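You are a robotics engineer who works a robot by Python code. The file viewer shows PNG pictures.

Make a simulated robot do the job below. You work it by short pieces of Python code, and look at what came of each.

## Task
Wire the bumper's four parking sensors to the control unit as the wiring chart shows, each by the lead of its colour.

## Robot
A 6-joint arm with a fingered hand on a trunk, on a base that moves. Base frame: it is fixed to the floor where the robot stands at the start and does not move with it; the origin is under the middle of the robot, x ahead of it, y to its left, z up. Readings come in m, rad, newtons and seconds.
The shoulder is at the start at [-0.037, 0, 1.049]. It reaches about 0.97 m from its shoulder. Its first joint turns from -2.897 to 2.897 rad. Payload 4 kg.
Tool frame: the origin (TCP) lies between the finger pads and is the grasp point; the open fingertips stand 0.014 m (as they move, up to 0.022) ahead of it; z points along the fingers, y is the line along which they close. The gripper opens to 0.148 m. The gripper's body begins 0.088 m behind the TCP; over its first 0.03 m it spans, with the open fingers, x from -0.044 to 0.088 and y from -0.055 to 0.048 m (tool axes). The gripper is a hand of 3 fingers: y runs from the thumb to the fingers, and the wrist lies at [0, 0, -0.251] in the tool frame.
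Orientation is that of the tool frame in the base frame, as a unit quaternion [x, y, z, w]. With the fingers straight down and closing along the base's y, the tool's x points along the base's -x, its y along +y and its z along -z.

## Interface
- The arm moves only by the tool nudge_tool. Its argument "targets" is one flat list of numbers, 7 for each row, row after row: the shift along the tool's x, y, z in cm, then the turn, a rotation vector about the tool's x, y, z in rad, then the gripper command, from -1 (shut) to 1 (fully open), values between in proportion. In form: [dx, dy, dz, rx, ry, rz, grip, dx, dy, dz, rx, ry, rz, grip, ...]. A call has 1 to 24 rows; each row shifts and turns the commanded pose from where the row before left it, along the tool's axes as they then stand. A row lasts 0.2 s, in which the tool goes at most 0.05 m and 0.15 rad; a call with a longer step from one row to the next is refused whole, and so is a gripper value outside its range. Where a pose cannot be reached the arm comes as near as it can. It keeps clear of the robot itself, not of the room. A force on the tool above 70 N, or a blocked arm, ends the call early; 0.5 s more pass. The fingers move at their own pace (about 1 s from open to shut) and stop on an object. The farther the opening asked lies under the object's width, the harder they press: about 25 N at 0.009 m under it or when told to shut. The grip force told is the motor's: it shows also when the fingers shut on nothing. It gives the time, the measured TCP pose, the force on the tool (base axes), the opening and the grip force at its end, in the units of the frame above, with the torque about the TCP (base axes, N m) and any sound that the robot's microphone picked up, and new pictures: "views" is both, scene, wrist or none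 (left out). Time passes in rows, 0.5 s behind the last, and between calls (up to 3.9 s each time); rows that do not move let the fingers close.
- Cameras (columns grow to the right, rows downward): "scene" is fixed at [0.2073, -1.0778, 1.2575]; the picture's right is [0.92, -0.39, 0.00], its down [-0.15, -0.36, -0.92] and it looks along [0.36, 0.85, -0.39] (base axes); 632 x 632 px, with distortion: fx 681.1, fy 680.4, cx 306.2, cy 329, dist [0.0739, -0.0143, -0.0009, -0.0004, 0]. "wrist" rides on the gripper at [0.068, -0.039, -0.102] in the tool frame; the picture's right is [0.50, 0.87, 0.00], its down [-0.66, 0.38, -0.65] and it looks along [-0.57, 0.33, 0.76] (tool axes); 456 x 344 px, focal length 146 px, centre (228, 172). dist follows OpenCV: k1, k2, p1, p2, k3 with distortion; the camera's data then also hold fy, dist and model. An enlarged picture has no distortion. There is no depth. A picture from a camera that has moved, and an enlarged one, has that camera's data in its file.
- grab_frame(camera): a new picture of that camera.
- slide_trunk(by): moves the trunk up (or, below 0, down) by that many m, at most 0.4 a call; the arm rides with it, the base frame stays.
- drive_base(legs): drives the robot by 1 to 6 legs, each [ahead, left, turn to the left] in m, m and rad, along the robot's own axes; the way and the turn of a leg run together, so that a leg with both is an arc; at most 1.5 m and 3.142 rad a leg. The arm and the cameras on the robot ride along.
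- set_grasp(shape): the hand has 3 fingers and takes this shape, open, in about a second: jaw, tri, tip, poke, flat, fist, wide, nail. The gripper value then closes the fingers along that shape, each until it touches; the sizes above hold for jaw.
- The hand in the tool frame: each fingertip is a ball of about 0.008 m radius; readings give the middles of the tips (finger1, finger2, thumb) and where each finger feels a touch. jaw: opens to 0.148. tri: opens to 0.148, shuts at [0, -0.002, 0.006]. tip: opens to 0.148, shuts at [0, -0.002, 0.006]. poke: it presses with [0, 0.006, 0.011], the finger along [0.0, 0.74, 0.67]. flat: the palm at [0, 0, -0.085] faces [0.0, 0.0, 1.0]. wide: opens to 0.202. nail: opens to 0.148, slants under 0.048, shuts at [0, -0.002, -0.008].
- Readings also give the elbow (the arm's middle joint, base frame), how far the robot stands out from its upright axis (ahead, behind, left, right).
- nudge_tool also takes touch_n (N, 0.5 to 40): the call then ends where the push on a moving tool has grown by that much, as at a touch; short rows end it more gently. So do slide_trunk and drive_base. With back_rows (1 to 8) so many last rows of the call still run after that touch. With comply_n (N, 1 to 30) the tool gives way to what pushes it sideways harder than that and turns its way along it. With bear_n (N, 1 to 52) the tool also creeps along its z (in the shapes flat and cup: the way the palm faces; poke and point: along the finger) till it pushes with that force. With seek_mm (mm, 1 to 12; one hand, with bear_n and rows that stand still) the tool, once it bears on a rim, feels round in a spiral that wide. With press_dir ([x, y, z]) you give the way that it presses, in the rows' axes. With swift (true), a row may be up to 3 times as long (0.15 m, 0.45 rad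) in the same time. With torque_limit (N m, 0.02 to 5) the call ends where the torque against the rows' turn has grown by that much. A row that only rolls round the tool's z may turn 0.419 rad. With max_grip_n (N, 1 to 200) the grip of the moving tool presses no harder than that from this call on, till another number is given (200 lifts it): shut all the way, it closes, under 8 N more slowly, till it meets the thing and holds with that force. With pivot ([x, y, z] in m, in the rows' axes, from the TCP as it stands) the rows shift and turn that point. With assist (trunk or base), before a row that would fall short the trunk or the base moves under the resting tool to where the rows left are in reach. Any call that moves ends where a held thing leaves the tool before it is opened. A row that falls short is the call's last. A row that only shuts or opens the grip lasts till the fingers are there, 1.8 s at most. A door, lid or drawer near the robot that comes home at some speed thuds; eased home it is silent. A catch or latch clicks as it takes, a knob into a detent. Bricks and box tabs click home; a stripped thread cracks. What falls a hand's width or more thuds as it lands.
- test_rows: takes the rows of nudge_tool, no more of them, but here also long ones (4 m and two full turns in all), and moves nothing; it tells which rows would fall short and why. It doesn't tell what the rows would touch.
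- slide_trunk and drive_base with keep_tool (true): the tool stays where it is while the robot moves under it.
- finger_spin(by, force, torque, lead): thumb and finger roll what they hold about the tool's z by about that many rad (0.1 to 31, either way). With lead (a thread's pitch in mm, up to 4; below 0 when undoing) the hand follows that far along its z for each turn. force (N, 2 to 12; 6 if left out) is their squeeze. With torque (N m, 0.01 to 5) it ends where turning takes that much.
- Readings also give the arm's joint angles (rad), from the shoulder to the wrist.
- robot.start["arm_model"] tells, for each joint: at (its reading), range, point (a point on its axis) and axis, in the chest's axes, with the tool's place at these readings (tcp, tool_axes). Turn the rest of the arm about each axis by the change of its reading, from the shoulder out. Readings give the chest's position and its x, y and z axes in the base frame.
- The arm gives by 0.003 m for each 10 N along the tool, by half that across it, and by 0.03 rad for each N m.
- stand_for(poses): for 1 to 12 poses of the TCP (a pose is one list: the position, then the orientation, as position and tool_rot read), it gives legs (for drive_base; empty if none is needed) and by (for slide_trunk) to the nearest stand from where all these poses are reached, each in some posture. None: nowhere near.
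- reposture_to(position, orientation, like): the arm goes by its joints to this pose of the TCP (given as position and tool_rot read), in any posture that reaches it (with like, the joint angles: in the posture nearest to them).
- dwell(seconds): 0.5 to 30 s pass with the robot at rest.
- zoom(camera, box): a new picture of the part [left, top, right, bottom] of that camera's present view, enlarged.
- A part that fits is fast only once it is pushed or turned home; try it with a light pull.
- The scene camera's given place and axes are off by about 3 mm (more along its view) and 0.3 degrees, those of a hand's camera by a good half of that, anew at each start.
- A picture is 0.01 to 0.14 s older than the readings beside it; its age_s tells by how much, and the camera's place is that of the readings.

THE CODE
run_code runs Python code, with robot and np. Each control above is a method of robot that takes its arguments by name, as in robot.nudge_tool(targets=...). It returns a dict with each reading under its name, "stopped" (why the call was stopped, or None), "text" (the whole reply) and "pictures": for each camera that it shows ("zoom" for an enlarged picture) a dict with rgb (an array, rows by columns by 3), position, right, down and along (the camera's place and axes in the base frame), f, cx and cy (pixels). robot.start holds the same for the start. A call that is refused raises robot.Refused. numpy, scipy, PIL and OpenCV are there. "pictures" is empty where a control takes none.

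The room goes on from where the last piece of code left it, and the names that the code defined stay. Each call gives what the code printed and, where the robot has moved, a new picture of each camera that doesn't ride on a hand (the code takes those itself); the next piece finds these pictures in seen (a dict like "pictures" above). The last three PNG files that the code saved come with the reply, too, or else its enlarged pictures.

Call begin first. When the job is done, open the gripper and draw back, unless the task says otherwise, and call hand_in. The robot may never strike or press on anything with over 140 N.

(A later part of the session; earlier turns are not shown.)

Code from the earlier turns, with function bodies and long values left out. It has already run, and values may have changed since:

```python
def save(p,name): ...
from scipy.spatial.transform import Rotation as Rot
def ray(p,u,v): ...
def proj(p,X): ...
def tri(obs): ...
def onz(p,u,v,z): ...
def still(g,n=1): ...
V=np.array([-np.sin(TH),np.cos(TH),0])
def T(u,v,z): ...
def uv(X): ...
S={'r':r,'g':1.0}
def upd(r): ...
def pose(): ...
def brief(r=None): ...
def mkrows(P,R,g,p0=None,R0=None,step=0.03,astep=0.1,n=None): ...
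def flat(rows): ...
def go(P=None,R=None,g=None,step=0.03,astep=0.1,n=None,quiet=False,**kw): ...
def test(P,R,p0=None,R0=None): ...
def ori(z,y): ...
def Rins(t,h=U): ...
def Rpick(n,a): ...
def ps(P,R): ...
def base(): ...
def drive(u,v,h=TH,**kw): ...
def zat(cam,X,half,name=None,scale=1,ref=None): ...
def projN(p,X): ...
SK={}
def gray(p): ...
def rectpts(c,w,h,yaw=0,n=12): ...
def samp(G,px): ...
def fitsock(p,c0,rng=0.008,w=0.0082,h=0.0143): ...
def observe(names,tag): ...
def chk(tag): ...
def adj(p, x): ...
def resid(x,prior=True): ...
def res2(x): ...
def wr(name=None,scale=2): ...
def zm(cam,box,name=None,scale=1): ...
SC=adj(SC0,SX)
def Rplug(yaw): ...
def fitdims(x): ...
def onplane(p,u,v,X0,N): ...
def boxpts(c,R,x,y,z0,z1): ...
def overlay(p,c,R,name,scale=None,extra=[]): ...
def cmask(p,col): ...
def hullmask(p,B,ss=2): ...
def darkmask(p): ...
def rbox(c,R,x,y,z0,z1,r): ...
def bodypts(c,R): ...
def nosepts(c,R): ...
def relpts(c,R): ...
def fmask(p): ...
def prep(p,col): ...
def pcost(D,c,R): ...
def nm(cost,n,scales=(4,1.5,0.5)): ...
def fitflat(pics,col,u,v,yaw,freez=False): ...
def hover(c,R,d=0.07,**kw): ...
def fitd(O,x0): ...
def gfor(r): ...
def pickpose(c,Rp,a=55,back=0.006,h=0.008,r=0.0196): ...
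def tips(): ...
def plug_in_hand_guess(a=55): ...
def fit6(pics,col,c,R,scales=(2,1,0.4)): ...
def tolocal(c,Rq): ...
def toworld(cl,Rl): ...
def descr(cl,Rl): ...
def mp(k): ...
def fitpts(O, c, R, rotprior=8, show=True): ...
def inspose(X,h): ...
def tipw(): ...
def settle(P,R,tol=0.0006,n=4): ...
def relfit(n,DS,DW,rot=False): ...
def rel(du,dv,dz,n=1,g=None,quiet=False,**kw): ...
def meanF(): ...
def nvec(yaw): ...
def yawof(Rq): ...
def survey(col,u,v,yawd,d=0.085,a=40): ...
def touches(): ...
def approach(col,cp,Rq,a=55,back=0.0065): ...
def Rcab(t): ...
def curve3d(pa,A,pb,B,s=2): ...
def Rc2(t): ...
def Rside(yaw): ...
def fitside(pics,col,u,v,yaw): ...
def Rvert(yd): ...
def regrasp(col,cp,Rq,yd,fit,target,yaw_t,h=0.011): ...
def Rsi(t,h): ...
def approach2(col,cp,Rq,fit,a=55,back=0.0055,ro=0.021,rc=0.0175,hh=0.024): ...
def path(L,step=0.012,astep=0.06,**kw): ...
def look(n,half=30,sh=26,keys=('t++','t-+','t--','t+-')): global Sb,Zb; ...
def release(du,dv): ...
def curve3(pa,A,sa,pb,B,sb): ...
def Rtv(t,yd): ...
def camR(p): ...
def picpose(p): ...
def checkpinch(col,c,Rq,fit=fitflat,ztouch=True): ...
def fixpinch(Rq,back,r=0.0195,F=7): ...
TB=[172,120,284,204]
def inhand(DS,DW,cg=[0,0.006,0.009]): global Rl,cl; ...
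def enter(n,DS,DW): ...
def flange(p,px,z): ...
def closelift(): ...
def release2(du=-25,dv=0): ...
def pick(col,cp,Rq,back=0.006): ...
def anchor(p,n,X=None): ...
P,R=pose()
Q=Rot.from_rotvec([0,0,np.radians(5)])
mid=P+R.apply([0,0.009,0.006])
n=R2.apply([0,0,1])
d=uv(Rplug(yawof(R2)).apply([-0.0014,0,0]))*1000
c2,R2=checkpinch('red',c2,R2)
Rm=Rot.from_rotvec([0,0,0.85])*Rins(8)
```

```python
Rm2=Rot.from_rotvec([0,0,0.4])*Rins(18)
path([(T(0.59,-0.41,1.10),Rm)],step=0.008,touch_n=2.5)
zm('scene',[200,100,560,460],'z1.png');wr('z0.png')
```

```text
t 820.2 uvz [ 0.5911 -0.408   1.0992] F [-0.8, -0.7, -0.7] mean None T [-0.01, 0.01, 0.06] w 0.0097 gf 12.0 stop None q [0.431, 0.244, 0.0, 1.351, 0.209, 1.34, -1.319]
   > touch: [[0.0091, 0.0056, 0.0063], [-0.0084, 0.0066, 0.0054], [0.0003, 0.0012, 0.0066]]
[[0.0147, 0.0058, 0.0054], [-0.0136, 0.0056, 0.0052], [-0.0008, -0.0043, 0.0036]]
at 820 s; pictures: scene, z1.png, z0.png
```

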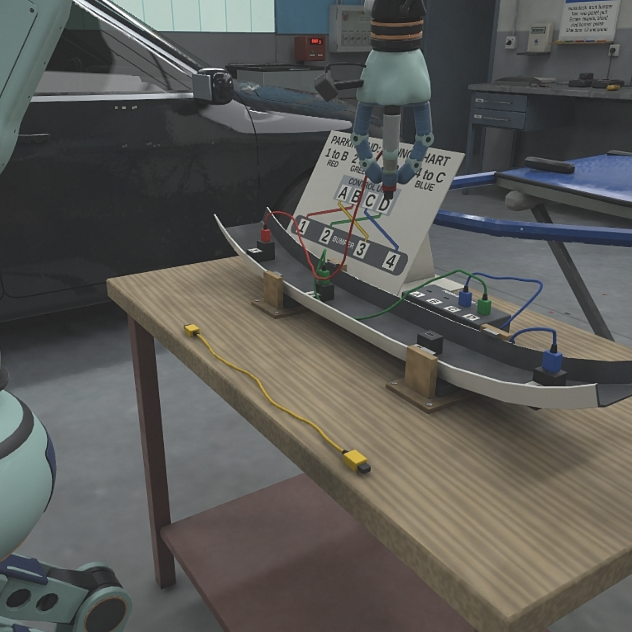

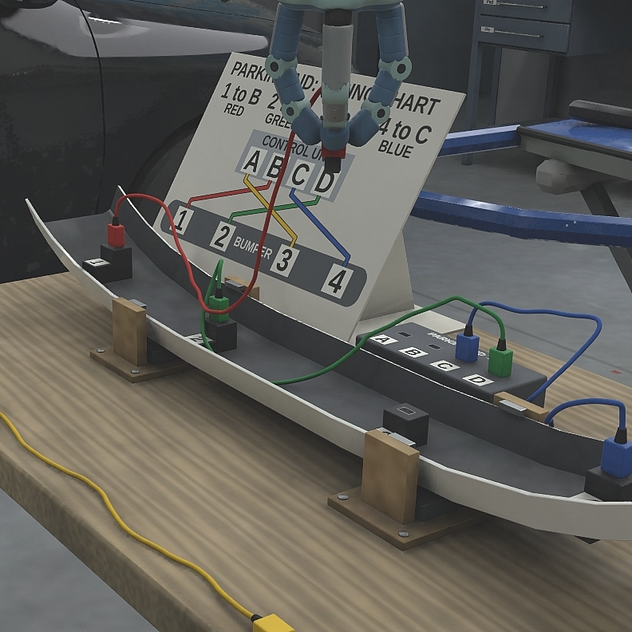

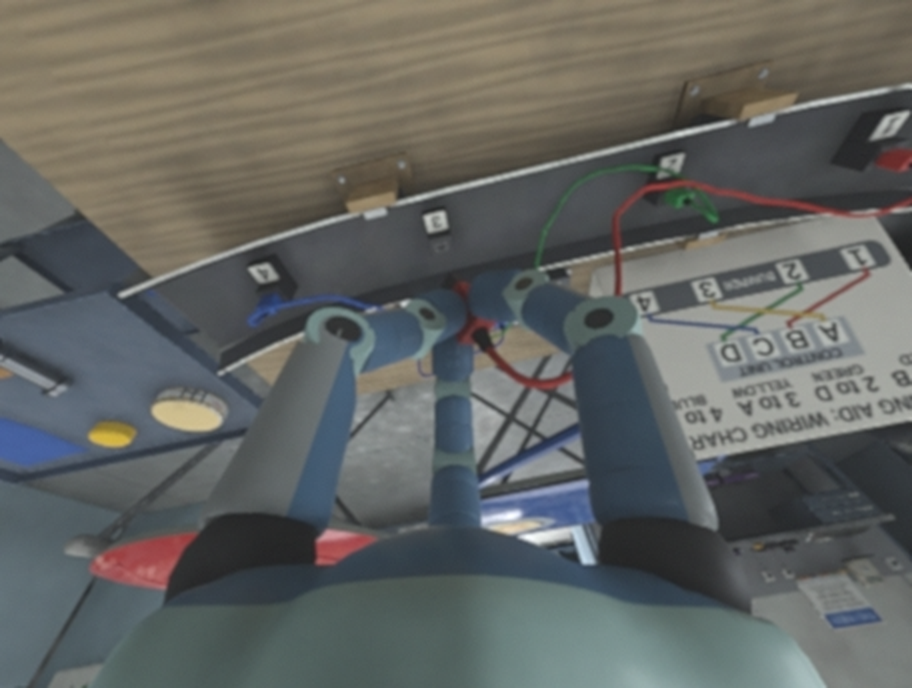

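```python
drive(0.18,-0.20,touch_n=3)
path([(T(0.73,-0.38,1.08),Rm2),(SK['B']+T(-0.008,0,0.15),Rins(29))],step=0.008,touch_n=2.5)
zm('scene',[230,130,560,460],'z1.png');wr('z0.png')
```

```text
t 822.5 uvz [ 0.6535 -0.3703  1.0998] F [0.5, -0.3, -0.6] mean None T [-0.04, 0.01, -0.04] w 0.0097 gf 12.3 stop None q [0.429, 0.244, 0.0, 1.351, 0.209, 1.34, -1.318]
   > touch: [[0.009, 0.0058, 0.0049], [-0.0092, 0.0057, 0.0055], [-0.0002, 0.0003, 0.0069]]
base [ 0.178  -0.2005] 10.313240312354818
t 831.2 uvz [ 0.7971 -0.3144  1.0072] F [0.4, -0.1, -1.2] mean None T [0.01, -0.01, 0.02] w 0.0097 gf 12.3 stop None q [0.227, 0.358, 0.0, 1.511, 0.25, 0.606, -0.384]
   > touch: [[0.009, 0.0065, 0.0059], [-0.009, 0.0054, 0.004], [-0.0001, 0.0009, 0.0064]]
[[0.0139, 0.0059, 0.0041], [-0.0136, 0.0056, 0.0052], [-0.0008, -0.0043, 0.0036]]
at 831 s; pictures: scene, z1.png, z0.png
```

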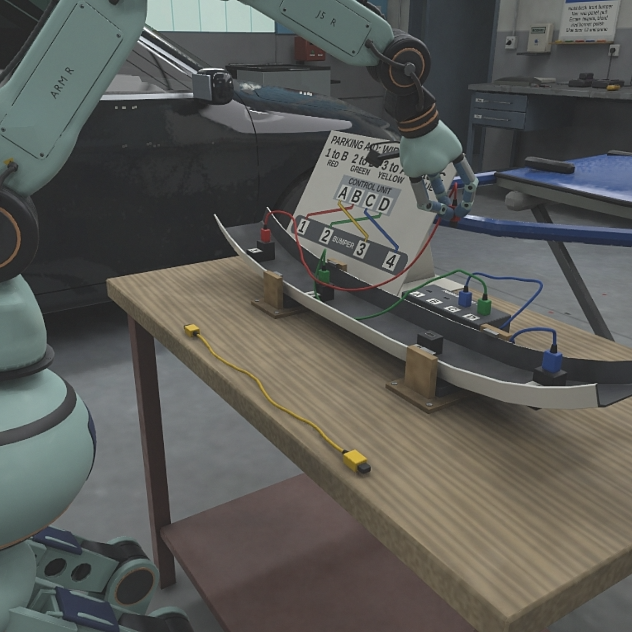

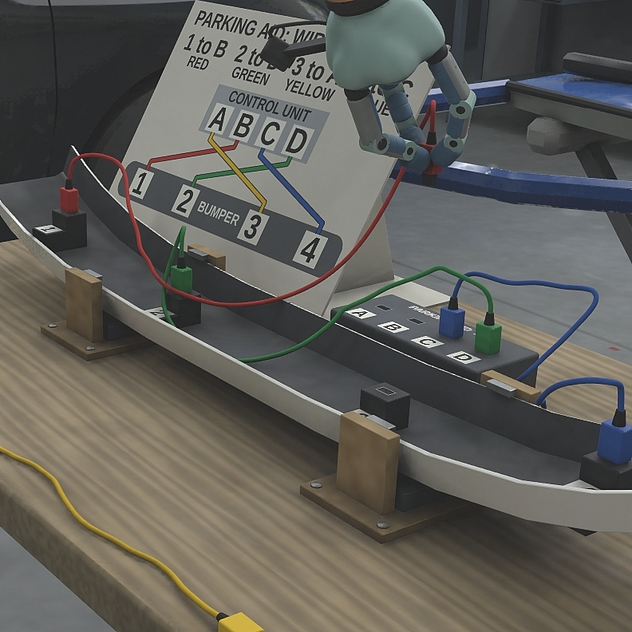

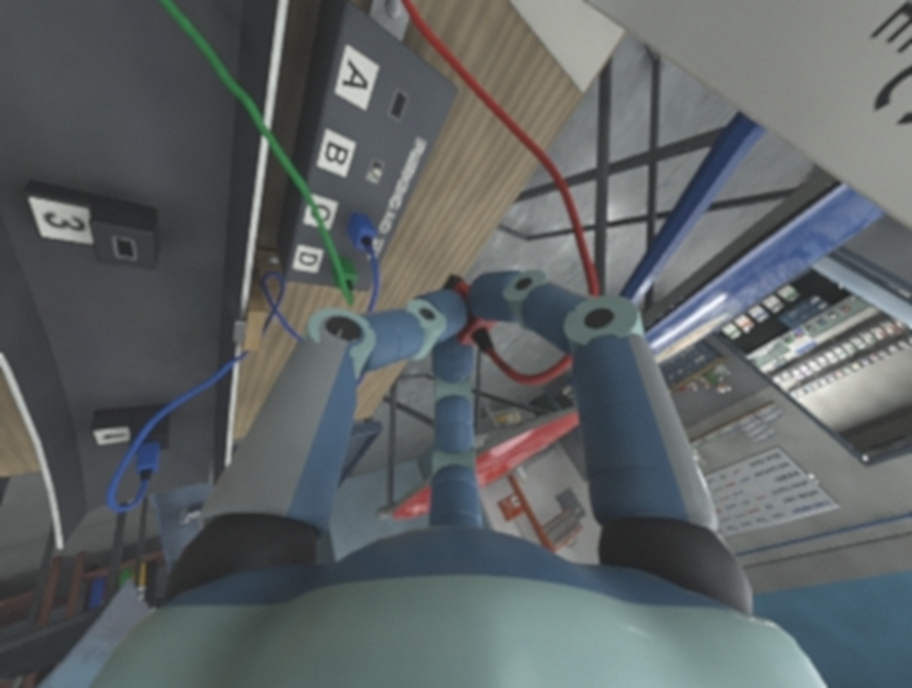

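```python
path([(SK['B']+T(-0.006,0,0.10),Rins(29))],step=0.008,touch_n=2.5)
Zb=zm('wrist',TB,'z0.png',2);Sb=zat('scene',pose()[0]-[0,0,0.01],24,'z1.png')
```

```text
t 833.7 uvz [ 0.8015 -0.313   0.9568] F [-0.4, -0.1, 0.2] mean None T [-0.01, -0.01, 0.01] w 0.0097 gf 11.5 stop None q [0.223, 0.429, 0.0, 1.546, 0.286, 0.508, -0.419]
   > touch: [[0.0091, 0.0055, 0.0045], [-0.0089, 0.0065, 0.0052], [0.0003, 0.002, 0.0066]]
[[0.0139, 0.0059, 0.0041], [-0.0136, 0.0056, 0.0052], [-0.0008, -0.0043, 0.0036]]
at 834 s; pictures: scene, z0.png, z1.png
```

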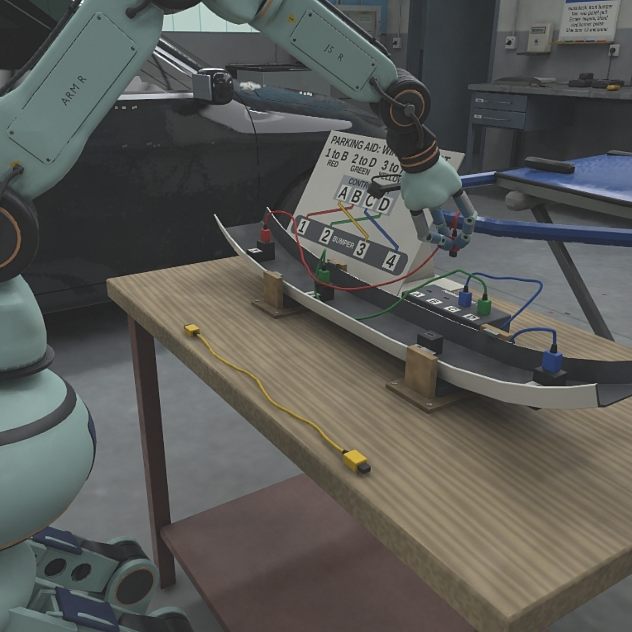

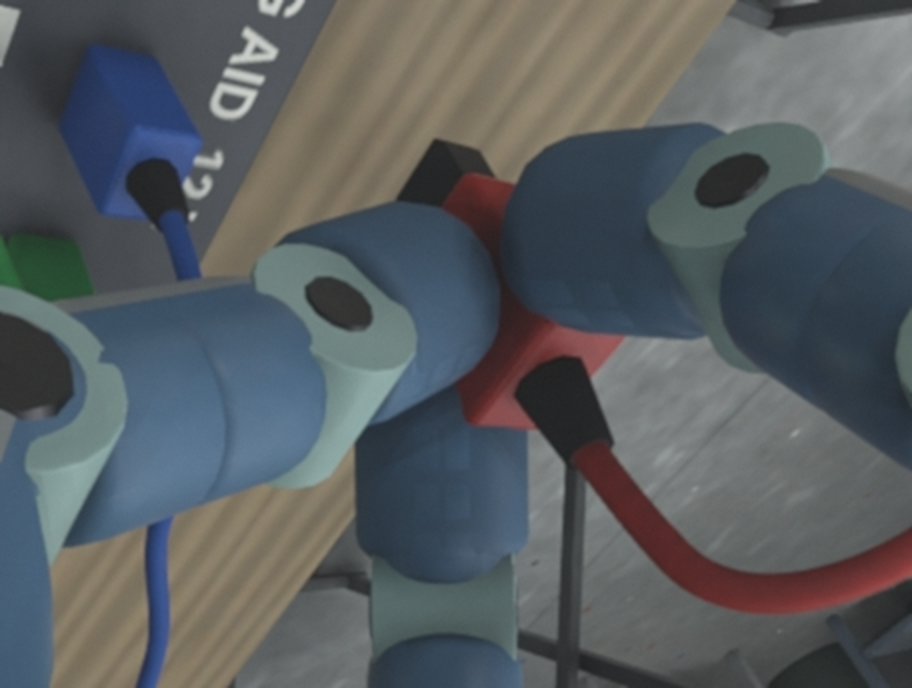

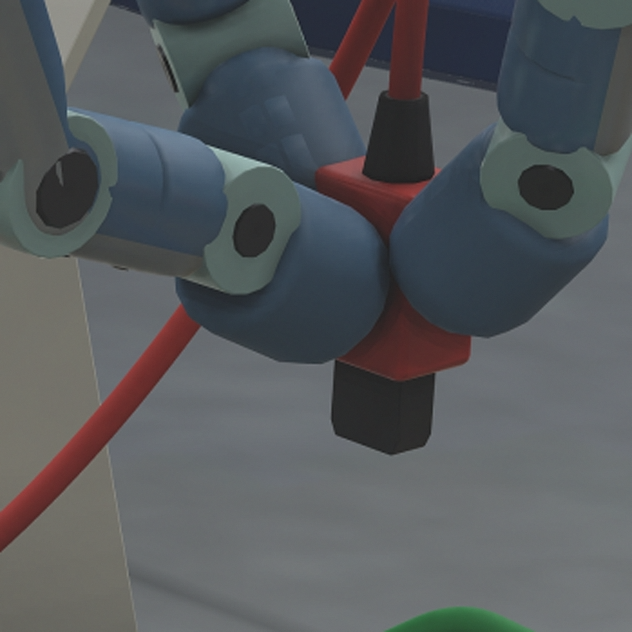

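```python
DS={'t--':(392,455),'t+-':(335,434),'t-+':(426,445),'f--':(400,382),'f-+':(470,364),'b+-':(316,169)}
DW={'t+-':(437,139),'t++':(479,150),'f+-':(468,173),'b--':(472,425),'b++':(626,337),'relend':(594,452)}
inhand(DS,DW)
P,R=inspose(SK['B'],0.028);print(uv(P),uv(R.apply([0,0,1])))
go(P,R,step=0.004,astep=0.03,touch_n=3)
zm('scene',[370,180,540,350],'z1.png');wr('z0.png')
```

```text
res mm [-0.   0.1  0.1  0.1 -0.   0.2  0.2 -0.1 -0.2 -0.1 -0.  -0.1  0.2  0.  -0.5 -0.1  0.5  0.1 -0.2  0.2  0.5 -0.6 -0.4  0.1] scene off [-0.4526  1.5468  1.5186]
local c [-0.0014  0.0074  0.0118] nose [ 0.0145 -0.439   0.8984] angle from z 26.0 x [ 0.9999  0.0119 -0.0103] tip [-0.0011 -0.0027  0.0325]
nose world [ 0.052   0.0149 -0.9985] x [0.0089 0.9998 0.0154]
local c [0.0002 0.0067 0.0122] nose [ 0.0149 -0.441   0.8974] angle from z 26.2 x [ 0.9999  0.0106 -0.0114] tip [ 0.0006 -0.0034  0.0328]
[ 0.7952 -0.3143  0.9161] [ 0.441  -0.0148 -0.8974]
t 836.4 uvz [ 0.7957 -0.3172  0.9155] F [0.0, 1.0, -0.1] mean None T [0.0, -0.01, 0.01] w 0.0097 gf 11.2 stop None q [0.216, 0.485, 0.0, 1.557, 0.241, 0.485, -0.391]
   > touch: [[0.0098, 0.0061, 0.0054], [-0.0091, 0.0064, 0.0047], [-0.0004, 0.0017, 0.0076]]
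   err mm [ 0.9922 -2.6749 -0.6369] deg 0.2
at 836 s; pictures: scene, z1.png, z0.png
```

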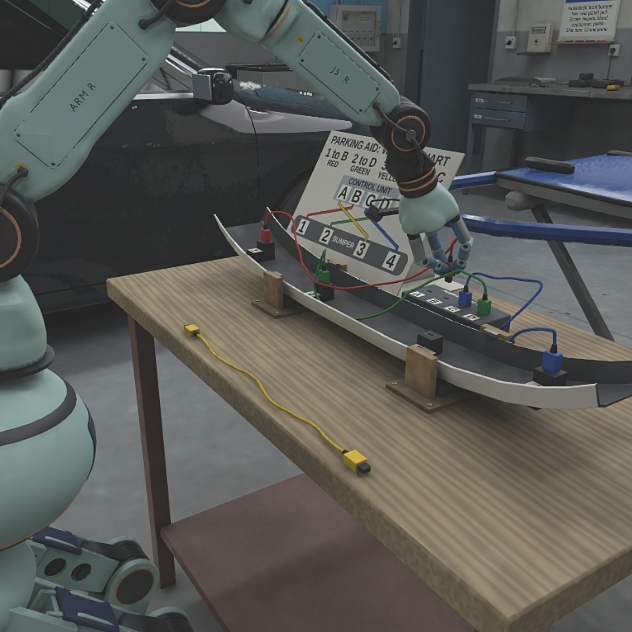

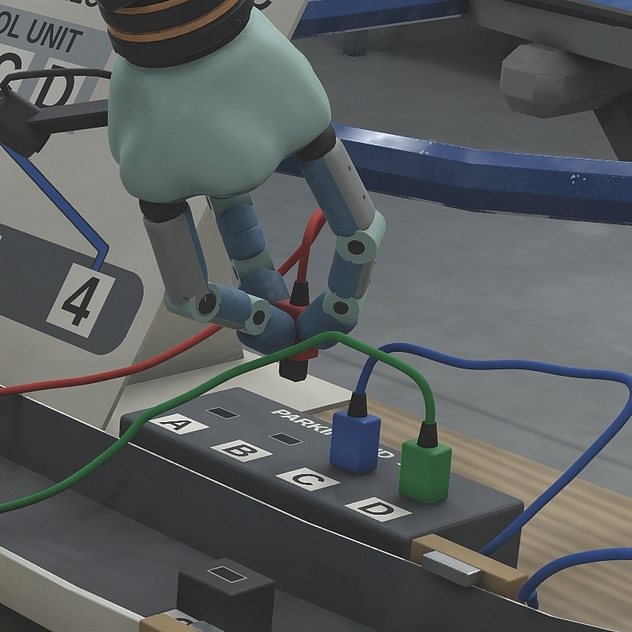

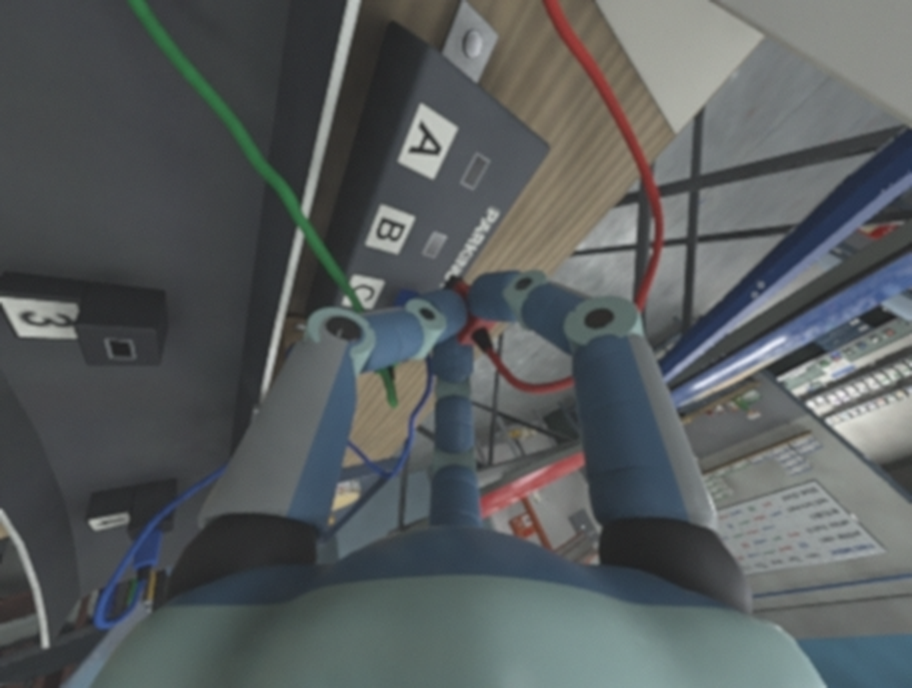

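```python
P,R=inspose(SK['B'],0.008)
go(P,R,step=0.002,astep=0.03,touch_n=3)
look('B',sh=21)
```

```text
t 838.8 uvz [ 0.7939 -0.3144  0.8965] F [0.4, 0.3, 0.1] mean None T [0.04, -0.02, 0.0] w 0.0097 gf 12.0 stop None q [0.211, 0.508, 0.0, 1.578, 0.257, 0.44, -0.405]
   > touch: [[0.0085, 0.0068, 0.0049], [-0.0093, 0.006, 0.0049], [0.0001, 0.0018, 0.0066]]
   err mm [-1.3078 -0.2749  0.3631] deg 0.09
tip-socket mm (by readings) [-1.375  -0.0537  8.3486]
wrist socket seen off [1.0047 0.4226 0.    ] 12.2 at px [413. 236.] {'t++': (475, 256), 't-+': (420, 340), 't--': (369, 329), 't+-': (424, 243)}
scene socket seen off [0.1629 0.2633 0.    ] 54.5 at px [307. 409.] {'t++': (293, 325), 't-+': (355, 351), 't--': (317, 360), 't+-': (255, 334)}
at 839 s; pictures: scene, z0.png, z1.png
```

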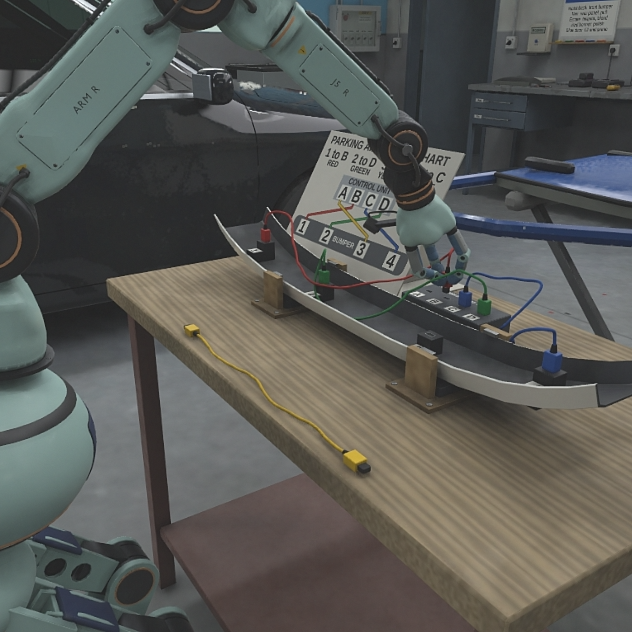

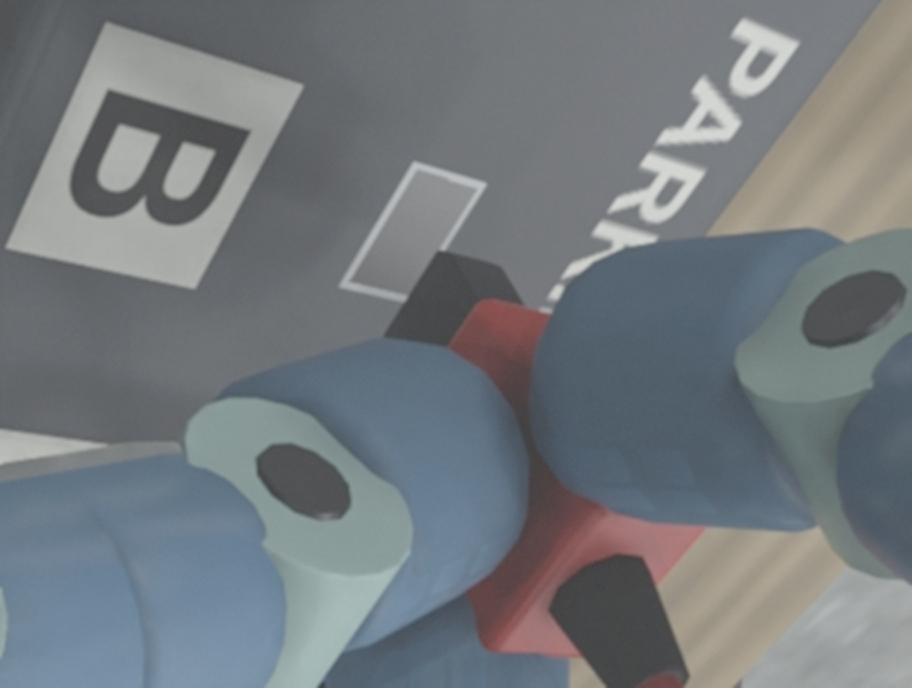

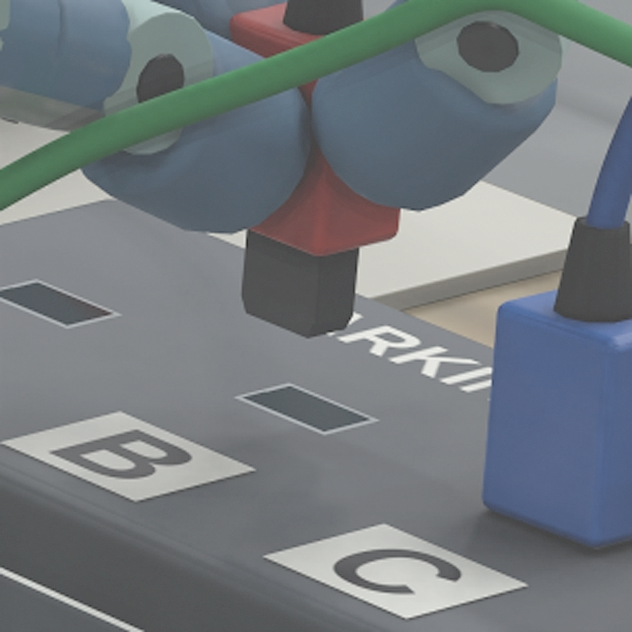

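```python
DS={'t--':(309,338),'t+-':(245,315),'t-+':(348,328),'f--':(322,255),'f-+':(398,236)}
DW={'t+-':(440,251),'t++':(498,264),'f+-':(481,298)}
d,RR=relfit('B',DS,DW,rot=True)
d,RR=relfit('B',DS,DW);dd=uv(d)*1000
rel(-dd[0],-dd[1],-dd[2]+4.5,4,touch_n=3)
look('B',sh=21)
```

```text
res [ 0.1  0.1  0.1 -0.2 -0.  -0.   0.1  0.2 -0.3 -0.   0.  -0.  -0.4 -0.   0.2  0. ]
tip rel socket mm [-2.1289  0.6627 10.7626] nose [ 0.0226 -0.0013 -0.9997] x [-0.02    0.9998 -0.0018]
res [-0.   0.1  0.2 -0.3 -0.1  0.1  0.   0.  -0.2  0.2  0.1 -0.  -0.5  0.   0.6  0.1]
tip rel socket mm [-2.2031  0.6004 10.75  ] nose [-0.0013 -0.0007 -1.    ] x [ 0.007   1.     -0.0007]
t 840.1 uvz [ 0.7962 -0.3141  0.8923] F [-0.1, 0.2, -0.3] mean None T [0.01, -0.01, -0.05] w 0.0097 gf 11.5 stop None q [0.209, 0.52, 0.0, 1.574, 0.26, 0.433, -0.408]
   > touch: [[0.0093, 0.0059, 0.0051], [-0.0086, 0.0053, 0.0057], [0.0002, 0.002, 0.0072]]
   moved mm [ 2.2887  0.3033 -4.2   ]
tip-socket mm (by readings) [0.8201 0.2516 4.1144]
wrist socket seen off [-0.2652  1.5975  0.    ] 11.8 at px [400. 227.] {'t++': (472, 234), 't-+': (416, 317), 't--': (365, 307), 't+-': (421, 221)}
scene socket seen off [0.1793 0.2514 0.    ] 51.1 at px [307. 394.] {'t++': (302, 341), 't-+': (365, 367), 't--': (326, 376), 't+-': (264, 350)}
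at 840 s; pictures: scene, z0.png, z1.png
```

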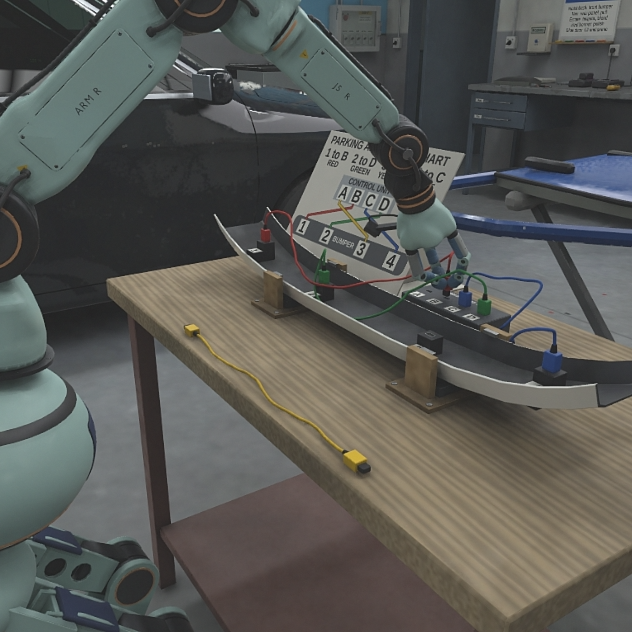

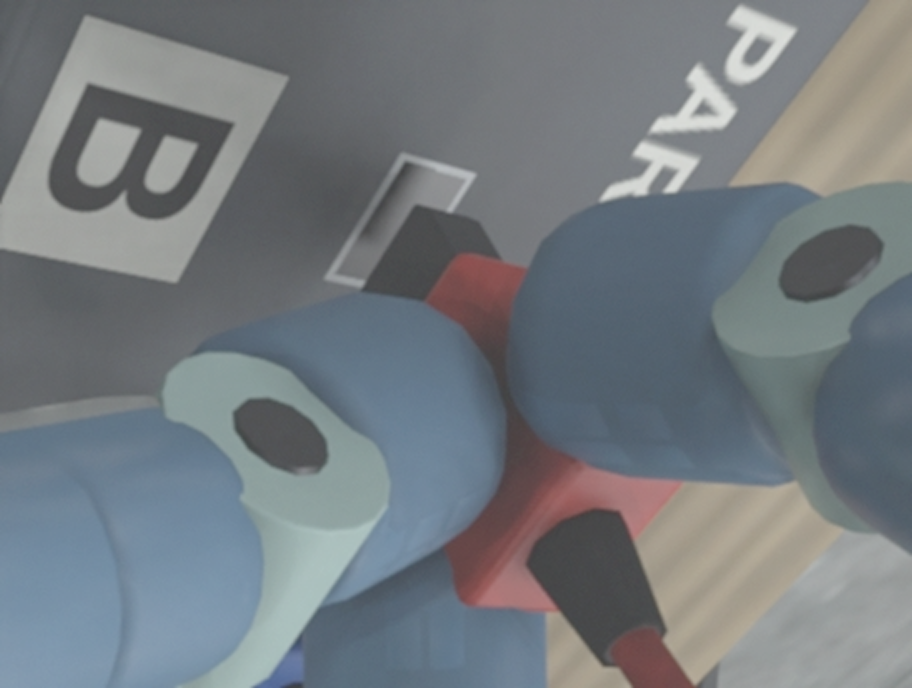

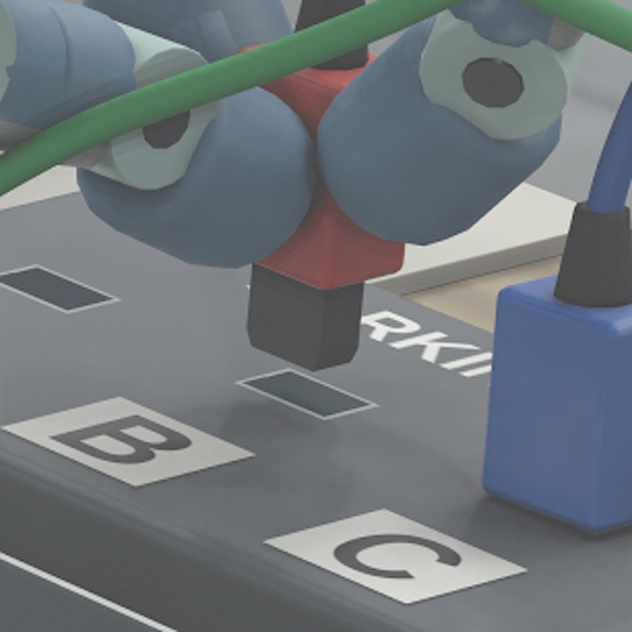

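```python
DS={'t--':(314,372),'t+-':(250,349),'t-+':(353,362),'f--':(327,289),'f-+':(403,270)}
DW={'t+-':(416,206),'t++':(474,219),'f+-':(458,253)}
enter('B',DS,DW)
```

```text
res [-0.  -0.   0.2 -0.4 -0.1  0.1  0.1  0.  -0.1  0.2  0.  -0.1 -0.5 -0.   0.5  0.1]
tip rel socket mm [-0.8832  0.458   4.7801] nose [-0.0043 -0.0001 -1.    ] x [ 0.0085  1.     -0.0001]
t 843.6 uvz [ 0.7966 -0.3151  0.8816] F [0.1, 0.0, 0.3] mean None T [0.0, 0.0, 0.01] w 0.0102 gf 12.1 stop stopped in row 12: the force on the tool changed by as much as was asked; the commanded pose now lies on the row's line, as far along as the tool got q [0.209, 0.536, 0.0, 1.573, 0.269, 0.419, -0.417]
   > touch: [[0.0089, 0.0055, 0.0049], [-0.0092, 0.0048, 0.0047], [0.0007, 0.0019, 0.0057]]
   > stopped in row 12: the force on the tool changed by as much as was asked; the commanded pose now lies on the row's line, as far along as the tool got
   moved mm [-0.1052 -0.5907 -7.5   ]
tip-socket mm (by readings) [ 1.3003 -0.7838 -6.5685]
wrist socket seen off [-0.4804  0.6805  0.    ] 1.3 at px [418. 270.] {'t++': (452, 201), 't-+': (397, 285), 't--': (347, 274), 't+-': (402, 188)}
scene socket seen off [0.1603 4.4331 0.    ] -2.4 at px [287. 333.] {'t++': (306, 373), 't-+': (356, 394), 't--': (325, 402), 't+-': (275, 380)}
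at 844 s; pictures: scene, z0.png, z1.png
```

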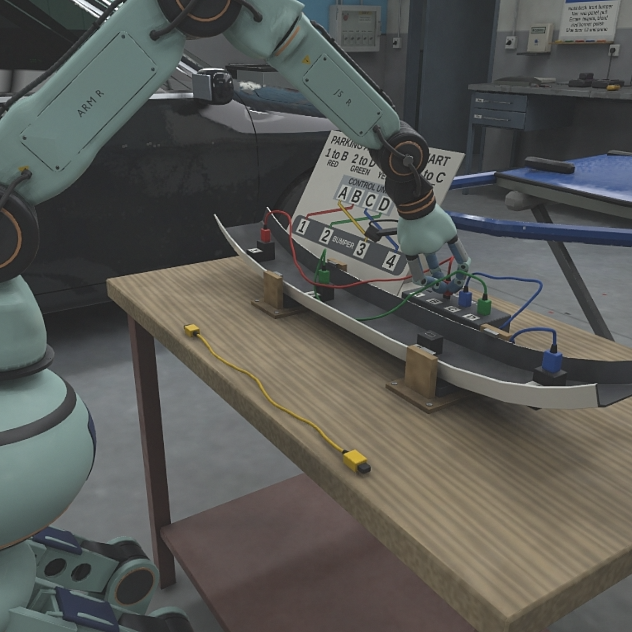

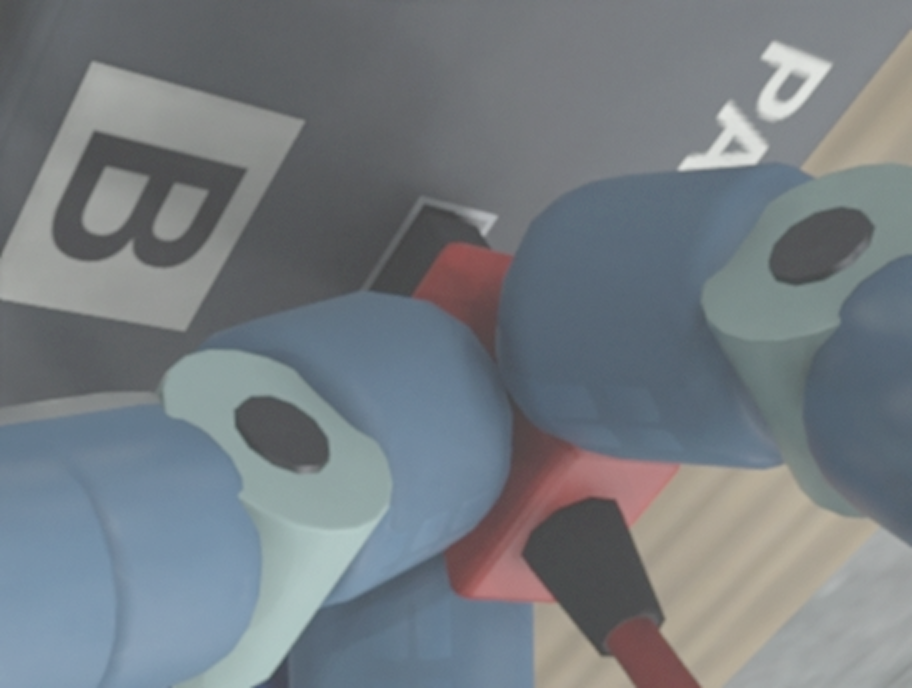

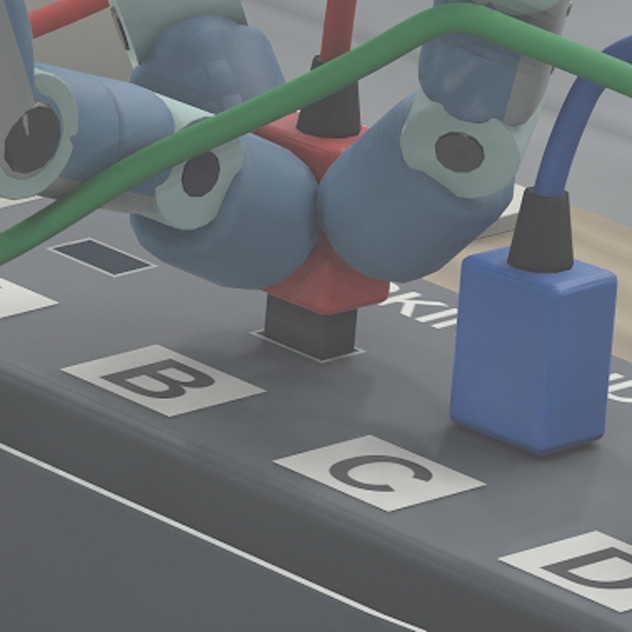

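```python
rel(0,0,0,2,max_grip_n=20,quiet=True)
r=rel(0,0,-15,18,touch_n=17)
Sb=zat('scene',SK['B']+[0,0,0.01],24,'z1.png')
```

```text
t 847.9 uvz [ 0.7955 -0.315   0.8739] F [-1.6, -0.5, 9.4] mean None T [0.05, -0.05, -0.04] w 0.01 gf 19.8 stop None q [0.209, 0.548, 0.0, 1.585, 0.284, 0.389, -0.435]
   > touch: [[0.0095, 0.0044, 0.0044], [-0.009, 0.0044, 0.0035], [0.0009, 0.002, 0.0036]]
   > heard: snap
   moved mm [-1.083   0.1929 -7.5   ]
at 848 s; pictures: scene, z1.png
```

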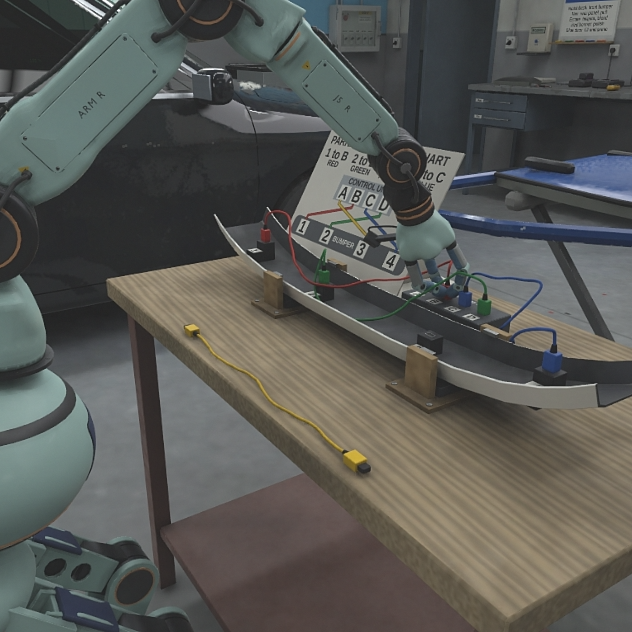

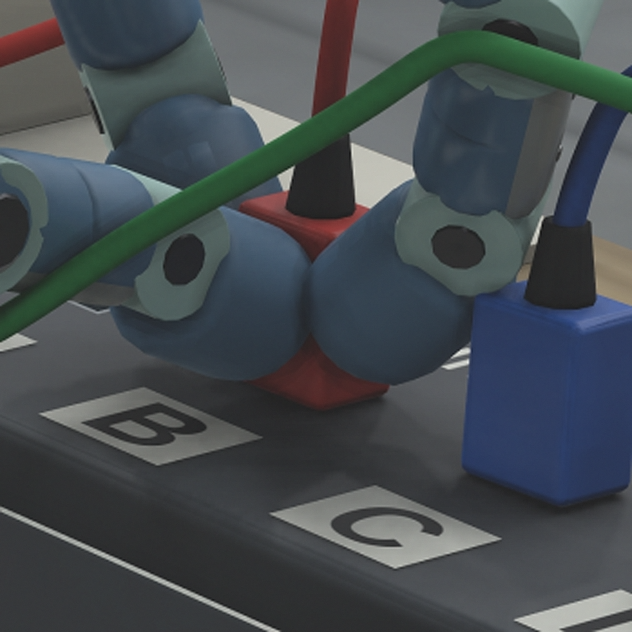

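```python
rel(0,0,-4,7,touch_n=8)
release2()
Sb=zat('scene',SK['B']+[0,0,0.01],40,'z1.png');wr('z0.png')
```

```text
t 849.5 uvz [ 0.7953 -0.3134  0.8743] F [-2.6, 1.4, 14.9] mean None T [0.07, -0.09, -0.01] w 0.01 gf 20.3 stop None q [0.211, 0.55, 0.0, 1.588, 0.297, 0.382, -0.447]
   > touch: [[0.0089, 0.0058, 0.0038], [-0.0089, 0.0051, 0.0036], [-0.0002, 0.0038, 0.0038]]
   moved mm [-0.2292  1.5644  0.4   ]
t 850.3 uvz [ 0.7957 -0.315   0.8746] F [-1.0, -2.2, 3.5] mean None T [0.03, -0.04, 0.02] w 0.01 gf 20.3 stop None q [0.209, 0.546, 0.0, 1.585, 0.284, 0.393, -0.433]
   > touch: [[0.0093, 0.0052, 0.0037], [-0.0089, 0.0049, 0.0051], [0.001, 0.0036, 0.0043]]
   moved mm [ 0.4261 -1.5995  0.3   ]
t 852.9 uvz [ 0.7973 -0.3155  0.8786] F [2.0, -0.5, 5.1] mean None T [0.02, 0.01, 0.0] w 0.0278 gf 0.0 stop None q [0.211, 0.539, 0.0, 1.581, 0.279, 0.401, -0.429]
   > touch: [-, -, [0.0035, -0.0242, 0.0149]]
   moved mm [ 0.7916 -1.2583  4.6   ]
t 854.3 uvz [ 0.7927 -0.3134  0.8866] F [-0.7, -0.7, -0.1] mean None T [0.01, 0.0, 0.0] w 0.0254 gf 0.1 stop None q [0.211, 0.522, 0.0, 1.592, 0.274, 0.412, -0.424]
   moved mm [-4.5961  2.1392  8.    ]
t 859.3 uvz [ 0.7602 -0.3156  0.9809] F [0.5, 0.5, 0.1] mean None T [-0.01, 0.01, 0.01] w 0.0315 gf 0.1 stop None q [0.234, 0.319, 0.0, 1.642, 0.229, 0.564, -0.384]
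   moved mm [-25.3208  -0.1621  70.2   ]
at 859 s; pictures: scene, z1.png, z0.png
```

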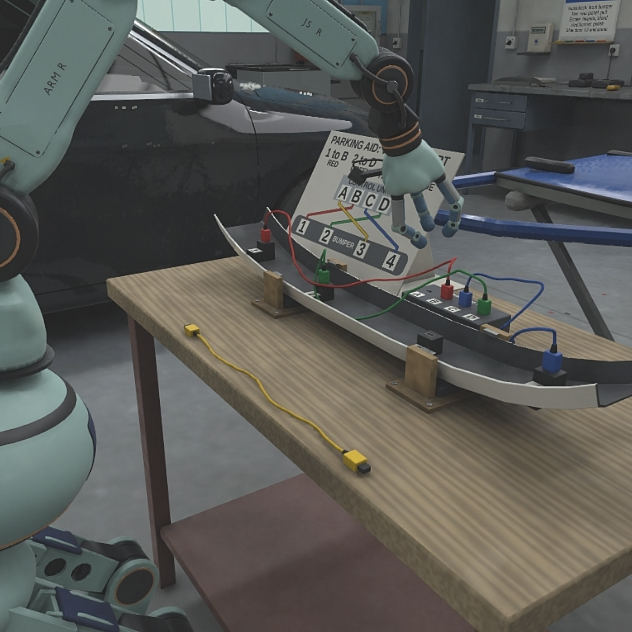

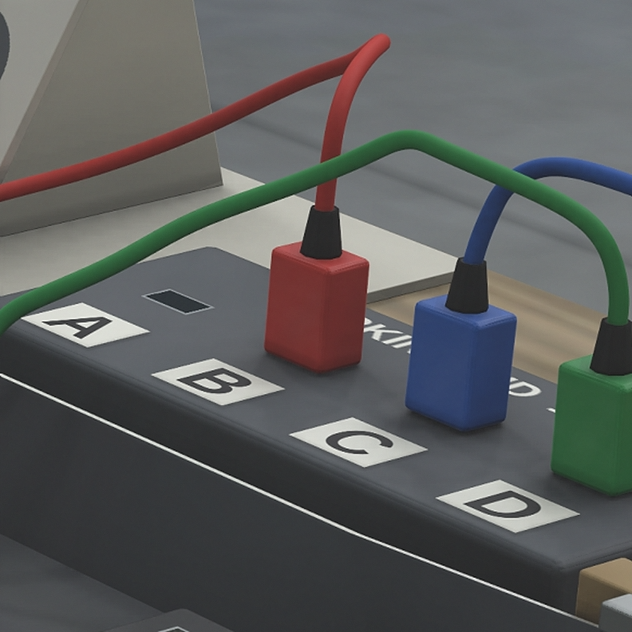

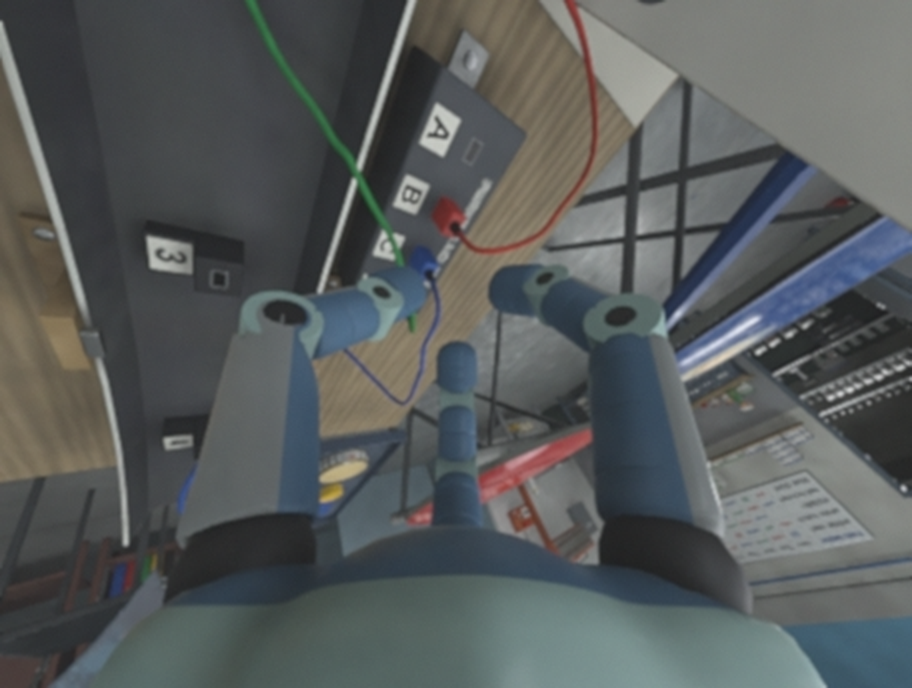

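```python
go(T(0.60,-0.33,1.06),Rins(15),quiet=True)
drive(0.08,-0.33)
X=onz(SC,356,461,0.808);print(uv(X))
p=zat('scene',X,45,'z1.png');cp,Rq=fitflat([p],'yellow',*uv(X)[:2],np.radians(-90));overlay(p,cp,Rq,'z1.png')
n=Rq.apply([0,0,1])
Pp,Rr=pickpose(cp,Rq,a=55,back=0.005,h=0.009,r=0.021)
print(test(cp+[0,0,0.13]-0.02*n,Rpick(n,25))[:400])
print(test(Pp,Rr)[:400])
```

```text
t 862.9 uvz [ 0.5043 -0.4551  1.0585] F [0.0, -1.1, -0.2] mean None T [0.02, 0.01, 0.0] w 0.0315 gf 0.1 stop None q [0.358, -0.03, 0.0, 1.866, 0.19, 0.901, -0.44]
base [ 0.0772 -0.3301] 10.313240312354818
[ 0.4325 -0.5608  0.808 ]
yellow [ 0.4341 -0.557   0.8057] yaw -90.6 cost -1.37
every row is in reach
fingertips at the last pose, as now bent (base frame): [[0.5, -0.448, 0.926], [0.54, -0.441, 0.926], [0.526, -0.477, 0.941]]
every row is in reach
fingertips at the last pose, as now bent (base frame): [[0.503, -0.47, 0.808], [0.544, -0.464, 0.808], [0.527, -0.487, 0.837]]
at 863 s; pictures: scene, z1.png
```

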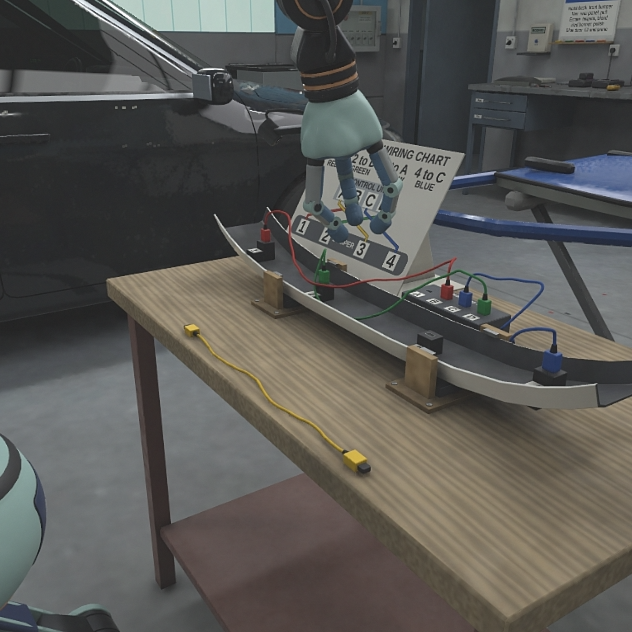

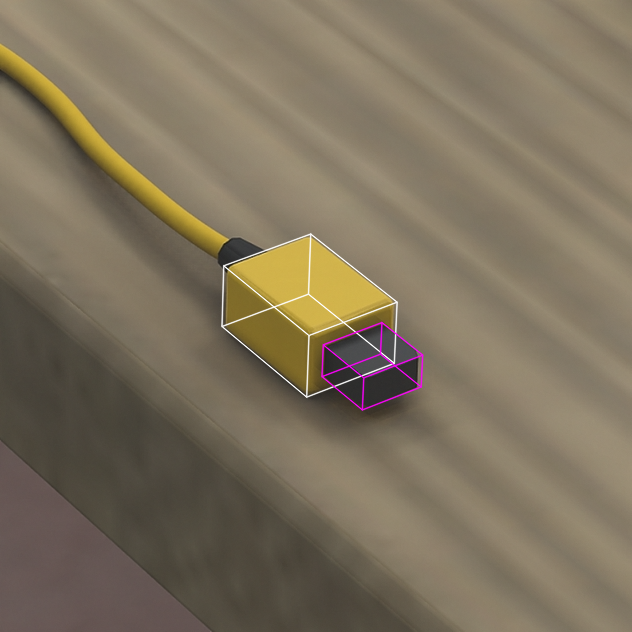

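```python
def pickA(col,cp,Rq):
    n=Rq.apply([0,0,1])
    go(cp+[0,0,0.13]-0.02*n,Rpick(n,25),quiet=True)
    c2,R2=approach2(col,cp,Rq,fitflat,ro=0.023,rc=0.021,hh=0.018,back=0.0042)
    l1=S['l'].copy();upd(robot.dwell(seconds=0.5));c2,R2=checkpinch(col,c2,R2);S['l']=(S['l']+l1)/2
    return c2,R2
def pickB(col,c2,R2,back=0.0062):
    l=S['l'];d=uv(Rplug(yawof(R2)).apply([-l[0],0,-back-l[2]]))*1000
    rel(d[0],d[1],2.5,2,quiet=True);rel(0,0,0,2,g=gfor(0.021),quiet=True)
    rel(0,0,-8,11,touch_n=7);print(S['r']['fingertips'])
    c2,R2=checkpinch(col,c2,R2)
    ok=abs(S['l'][2]+0.006)<0.0016 and abs(S['l'][0])<0.0018
    if ok: closelift();print('closed')
    return ok,c2,R2
c2,R2=pickA('yellow',cp,Rq)
```

```text
yellow [ 0.433  -0.5603  0.8057] yaw -89.3 cost -1.233
t 875.3 uvz [ 0.4344 -0.5552  0.821 ] F [0.4, 0.1, 1.2] mean None T [0.04, 0.06, -0.03] w 0.0309 gf 0.1 stop stopped in row 15: the force on the tool changed by as much as was asked; the commanded pose now lies on the row's line, as far along as the tool got q [0.059, 0.574, 0.0, 2.173, -1.475, 0.956, -0.257]
   > touch: [[0.0236, 0.0181, 0.0108], [-0.0229, 0.0184, 0.0107], -]
   > stopped in row 15: the force on the tool changed by as much as was asked; the commanded pose now lies on the row's line, as far along as the tool got
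   err mm [0.8687 1.1098 6.2574] deg 0.34
[array([ 0.4143, -0.5546,  0.8088]), array([ 0.4541, -0.5541,  0.8095]), array([ 0.434 , -0.5744,  0.8374])]
dz -0.8
yellow [ 0.4317 -0.5599  0.8057] yaw -88.9 cost -1.178
pinch mid in plug frame mm (x, down, nose) [-3.4029 -2.2    -5.0825] yaw err 1.0
dz -0.3
yellow [ 0.432  -0.56    0.8057] yaw -89.1 cost -1.224
pinch mid in plug frame mm (x, down, nose) [-3.0218 -2.2    -5.6112] yaw err 0.8
at 876 s; pictures: scene, z0.png
```

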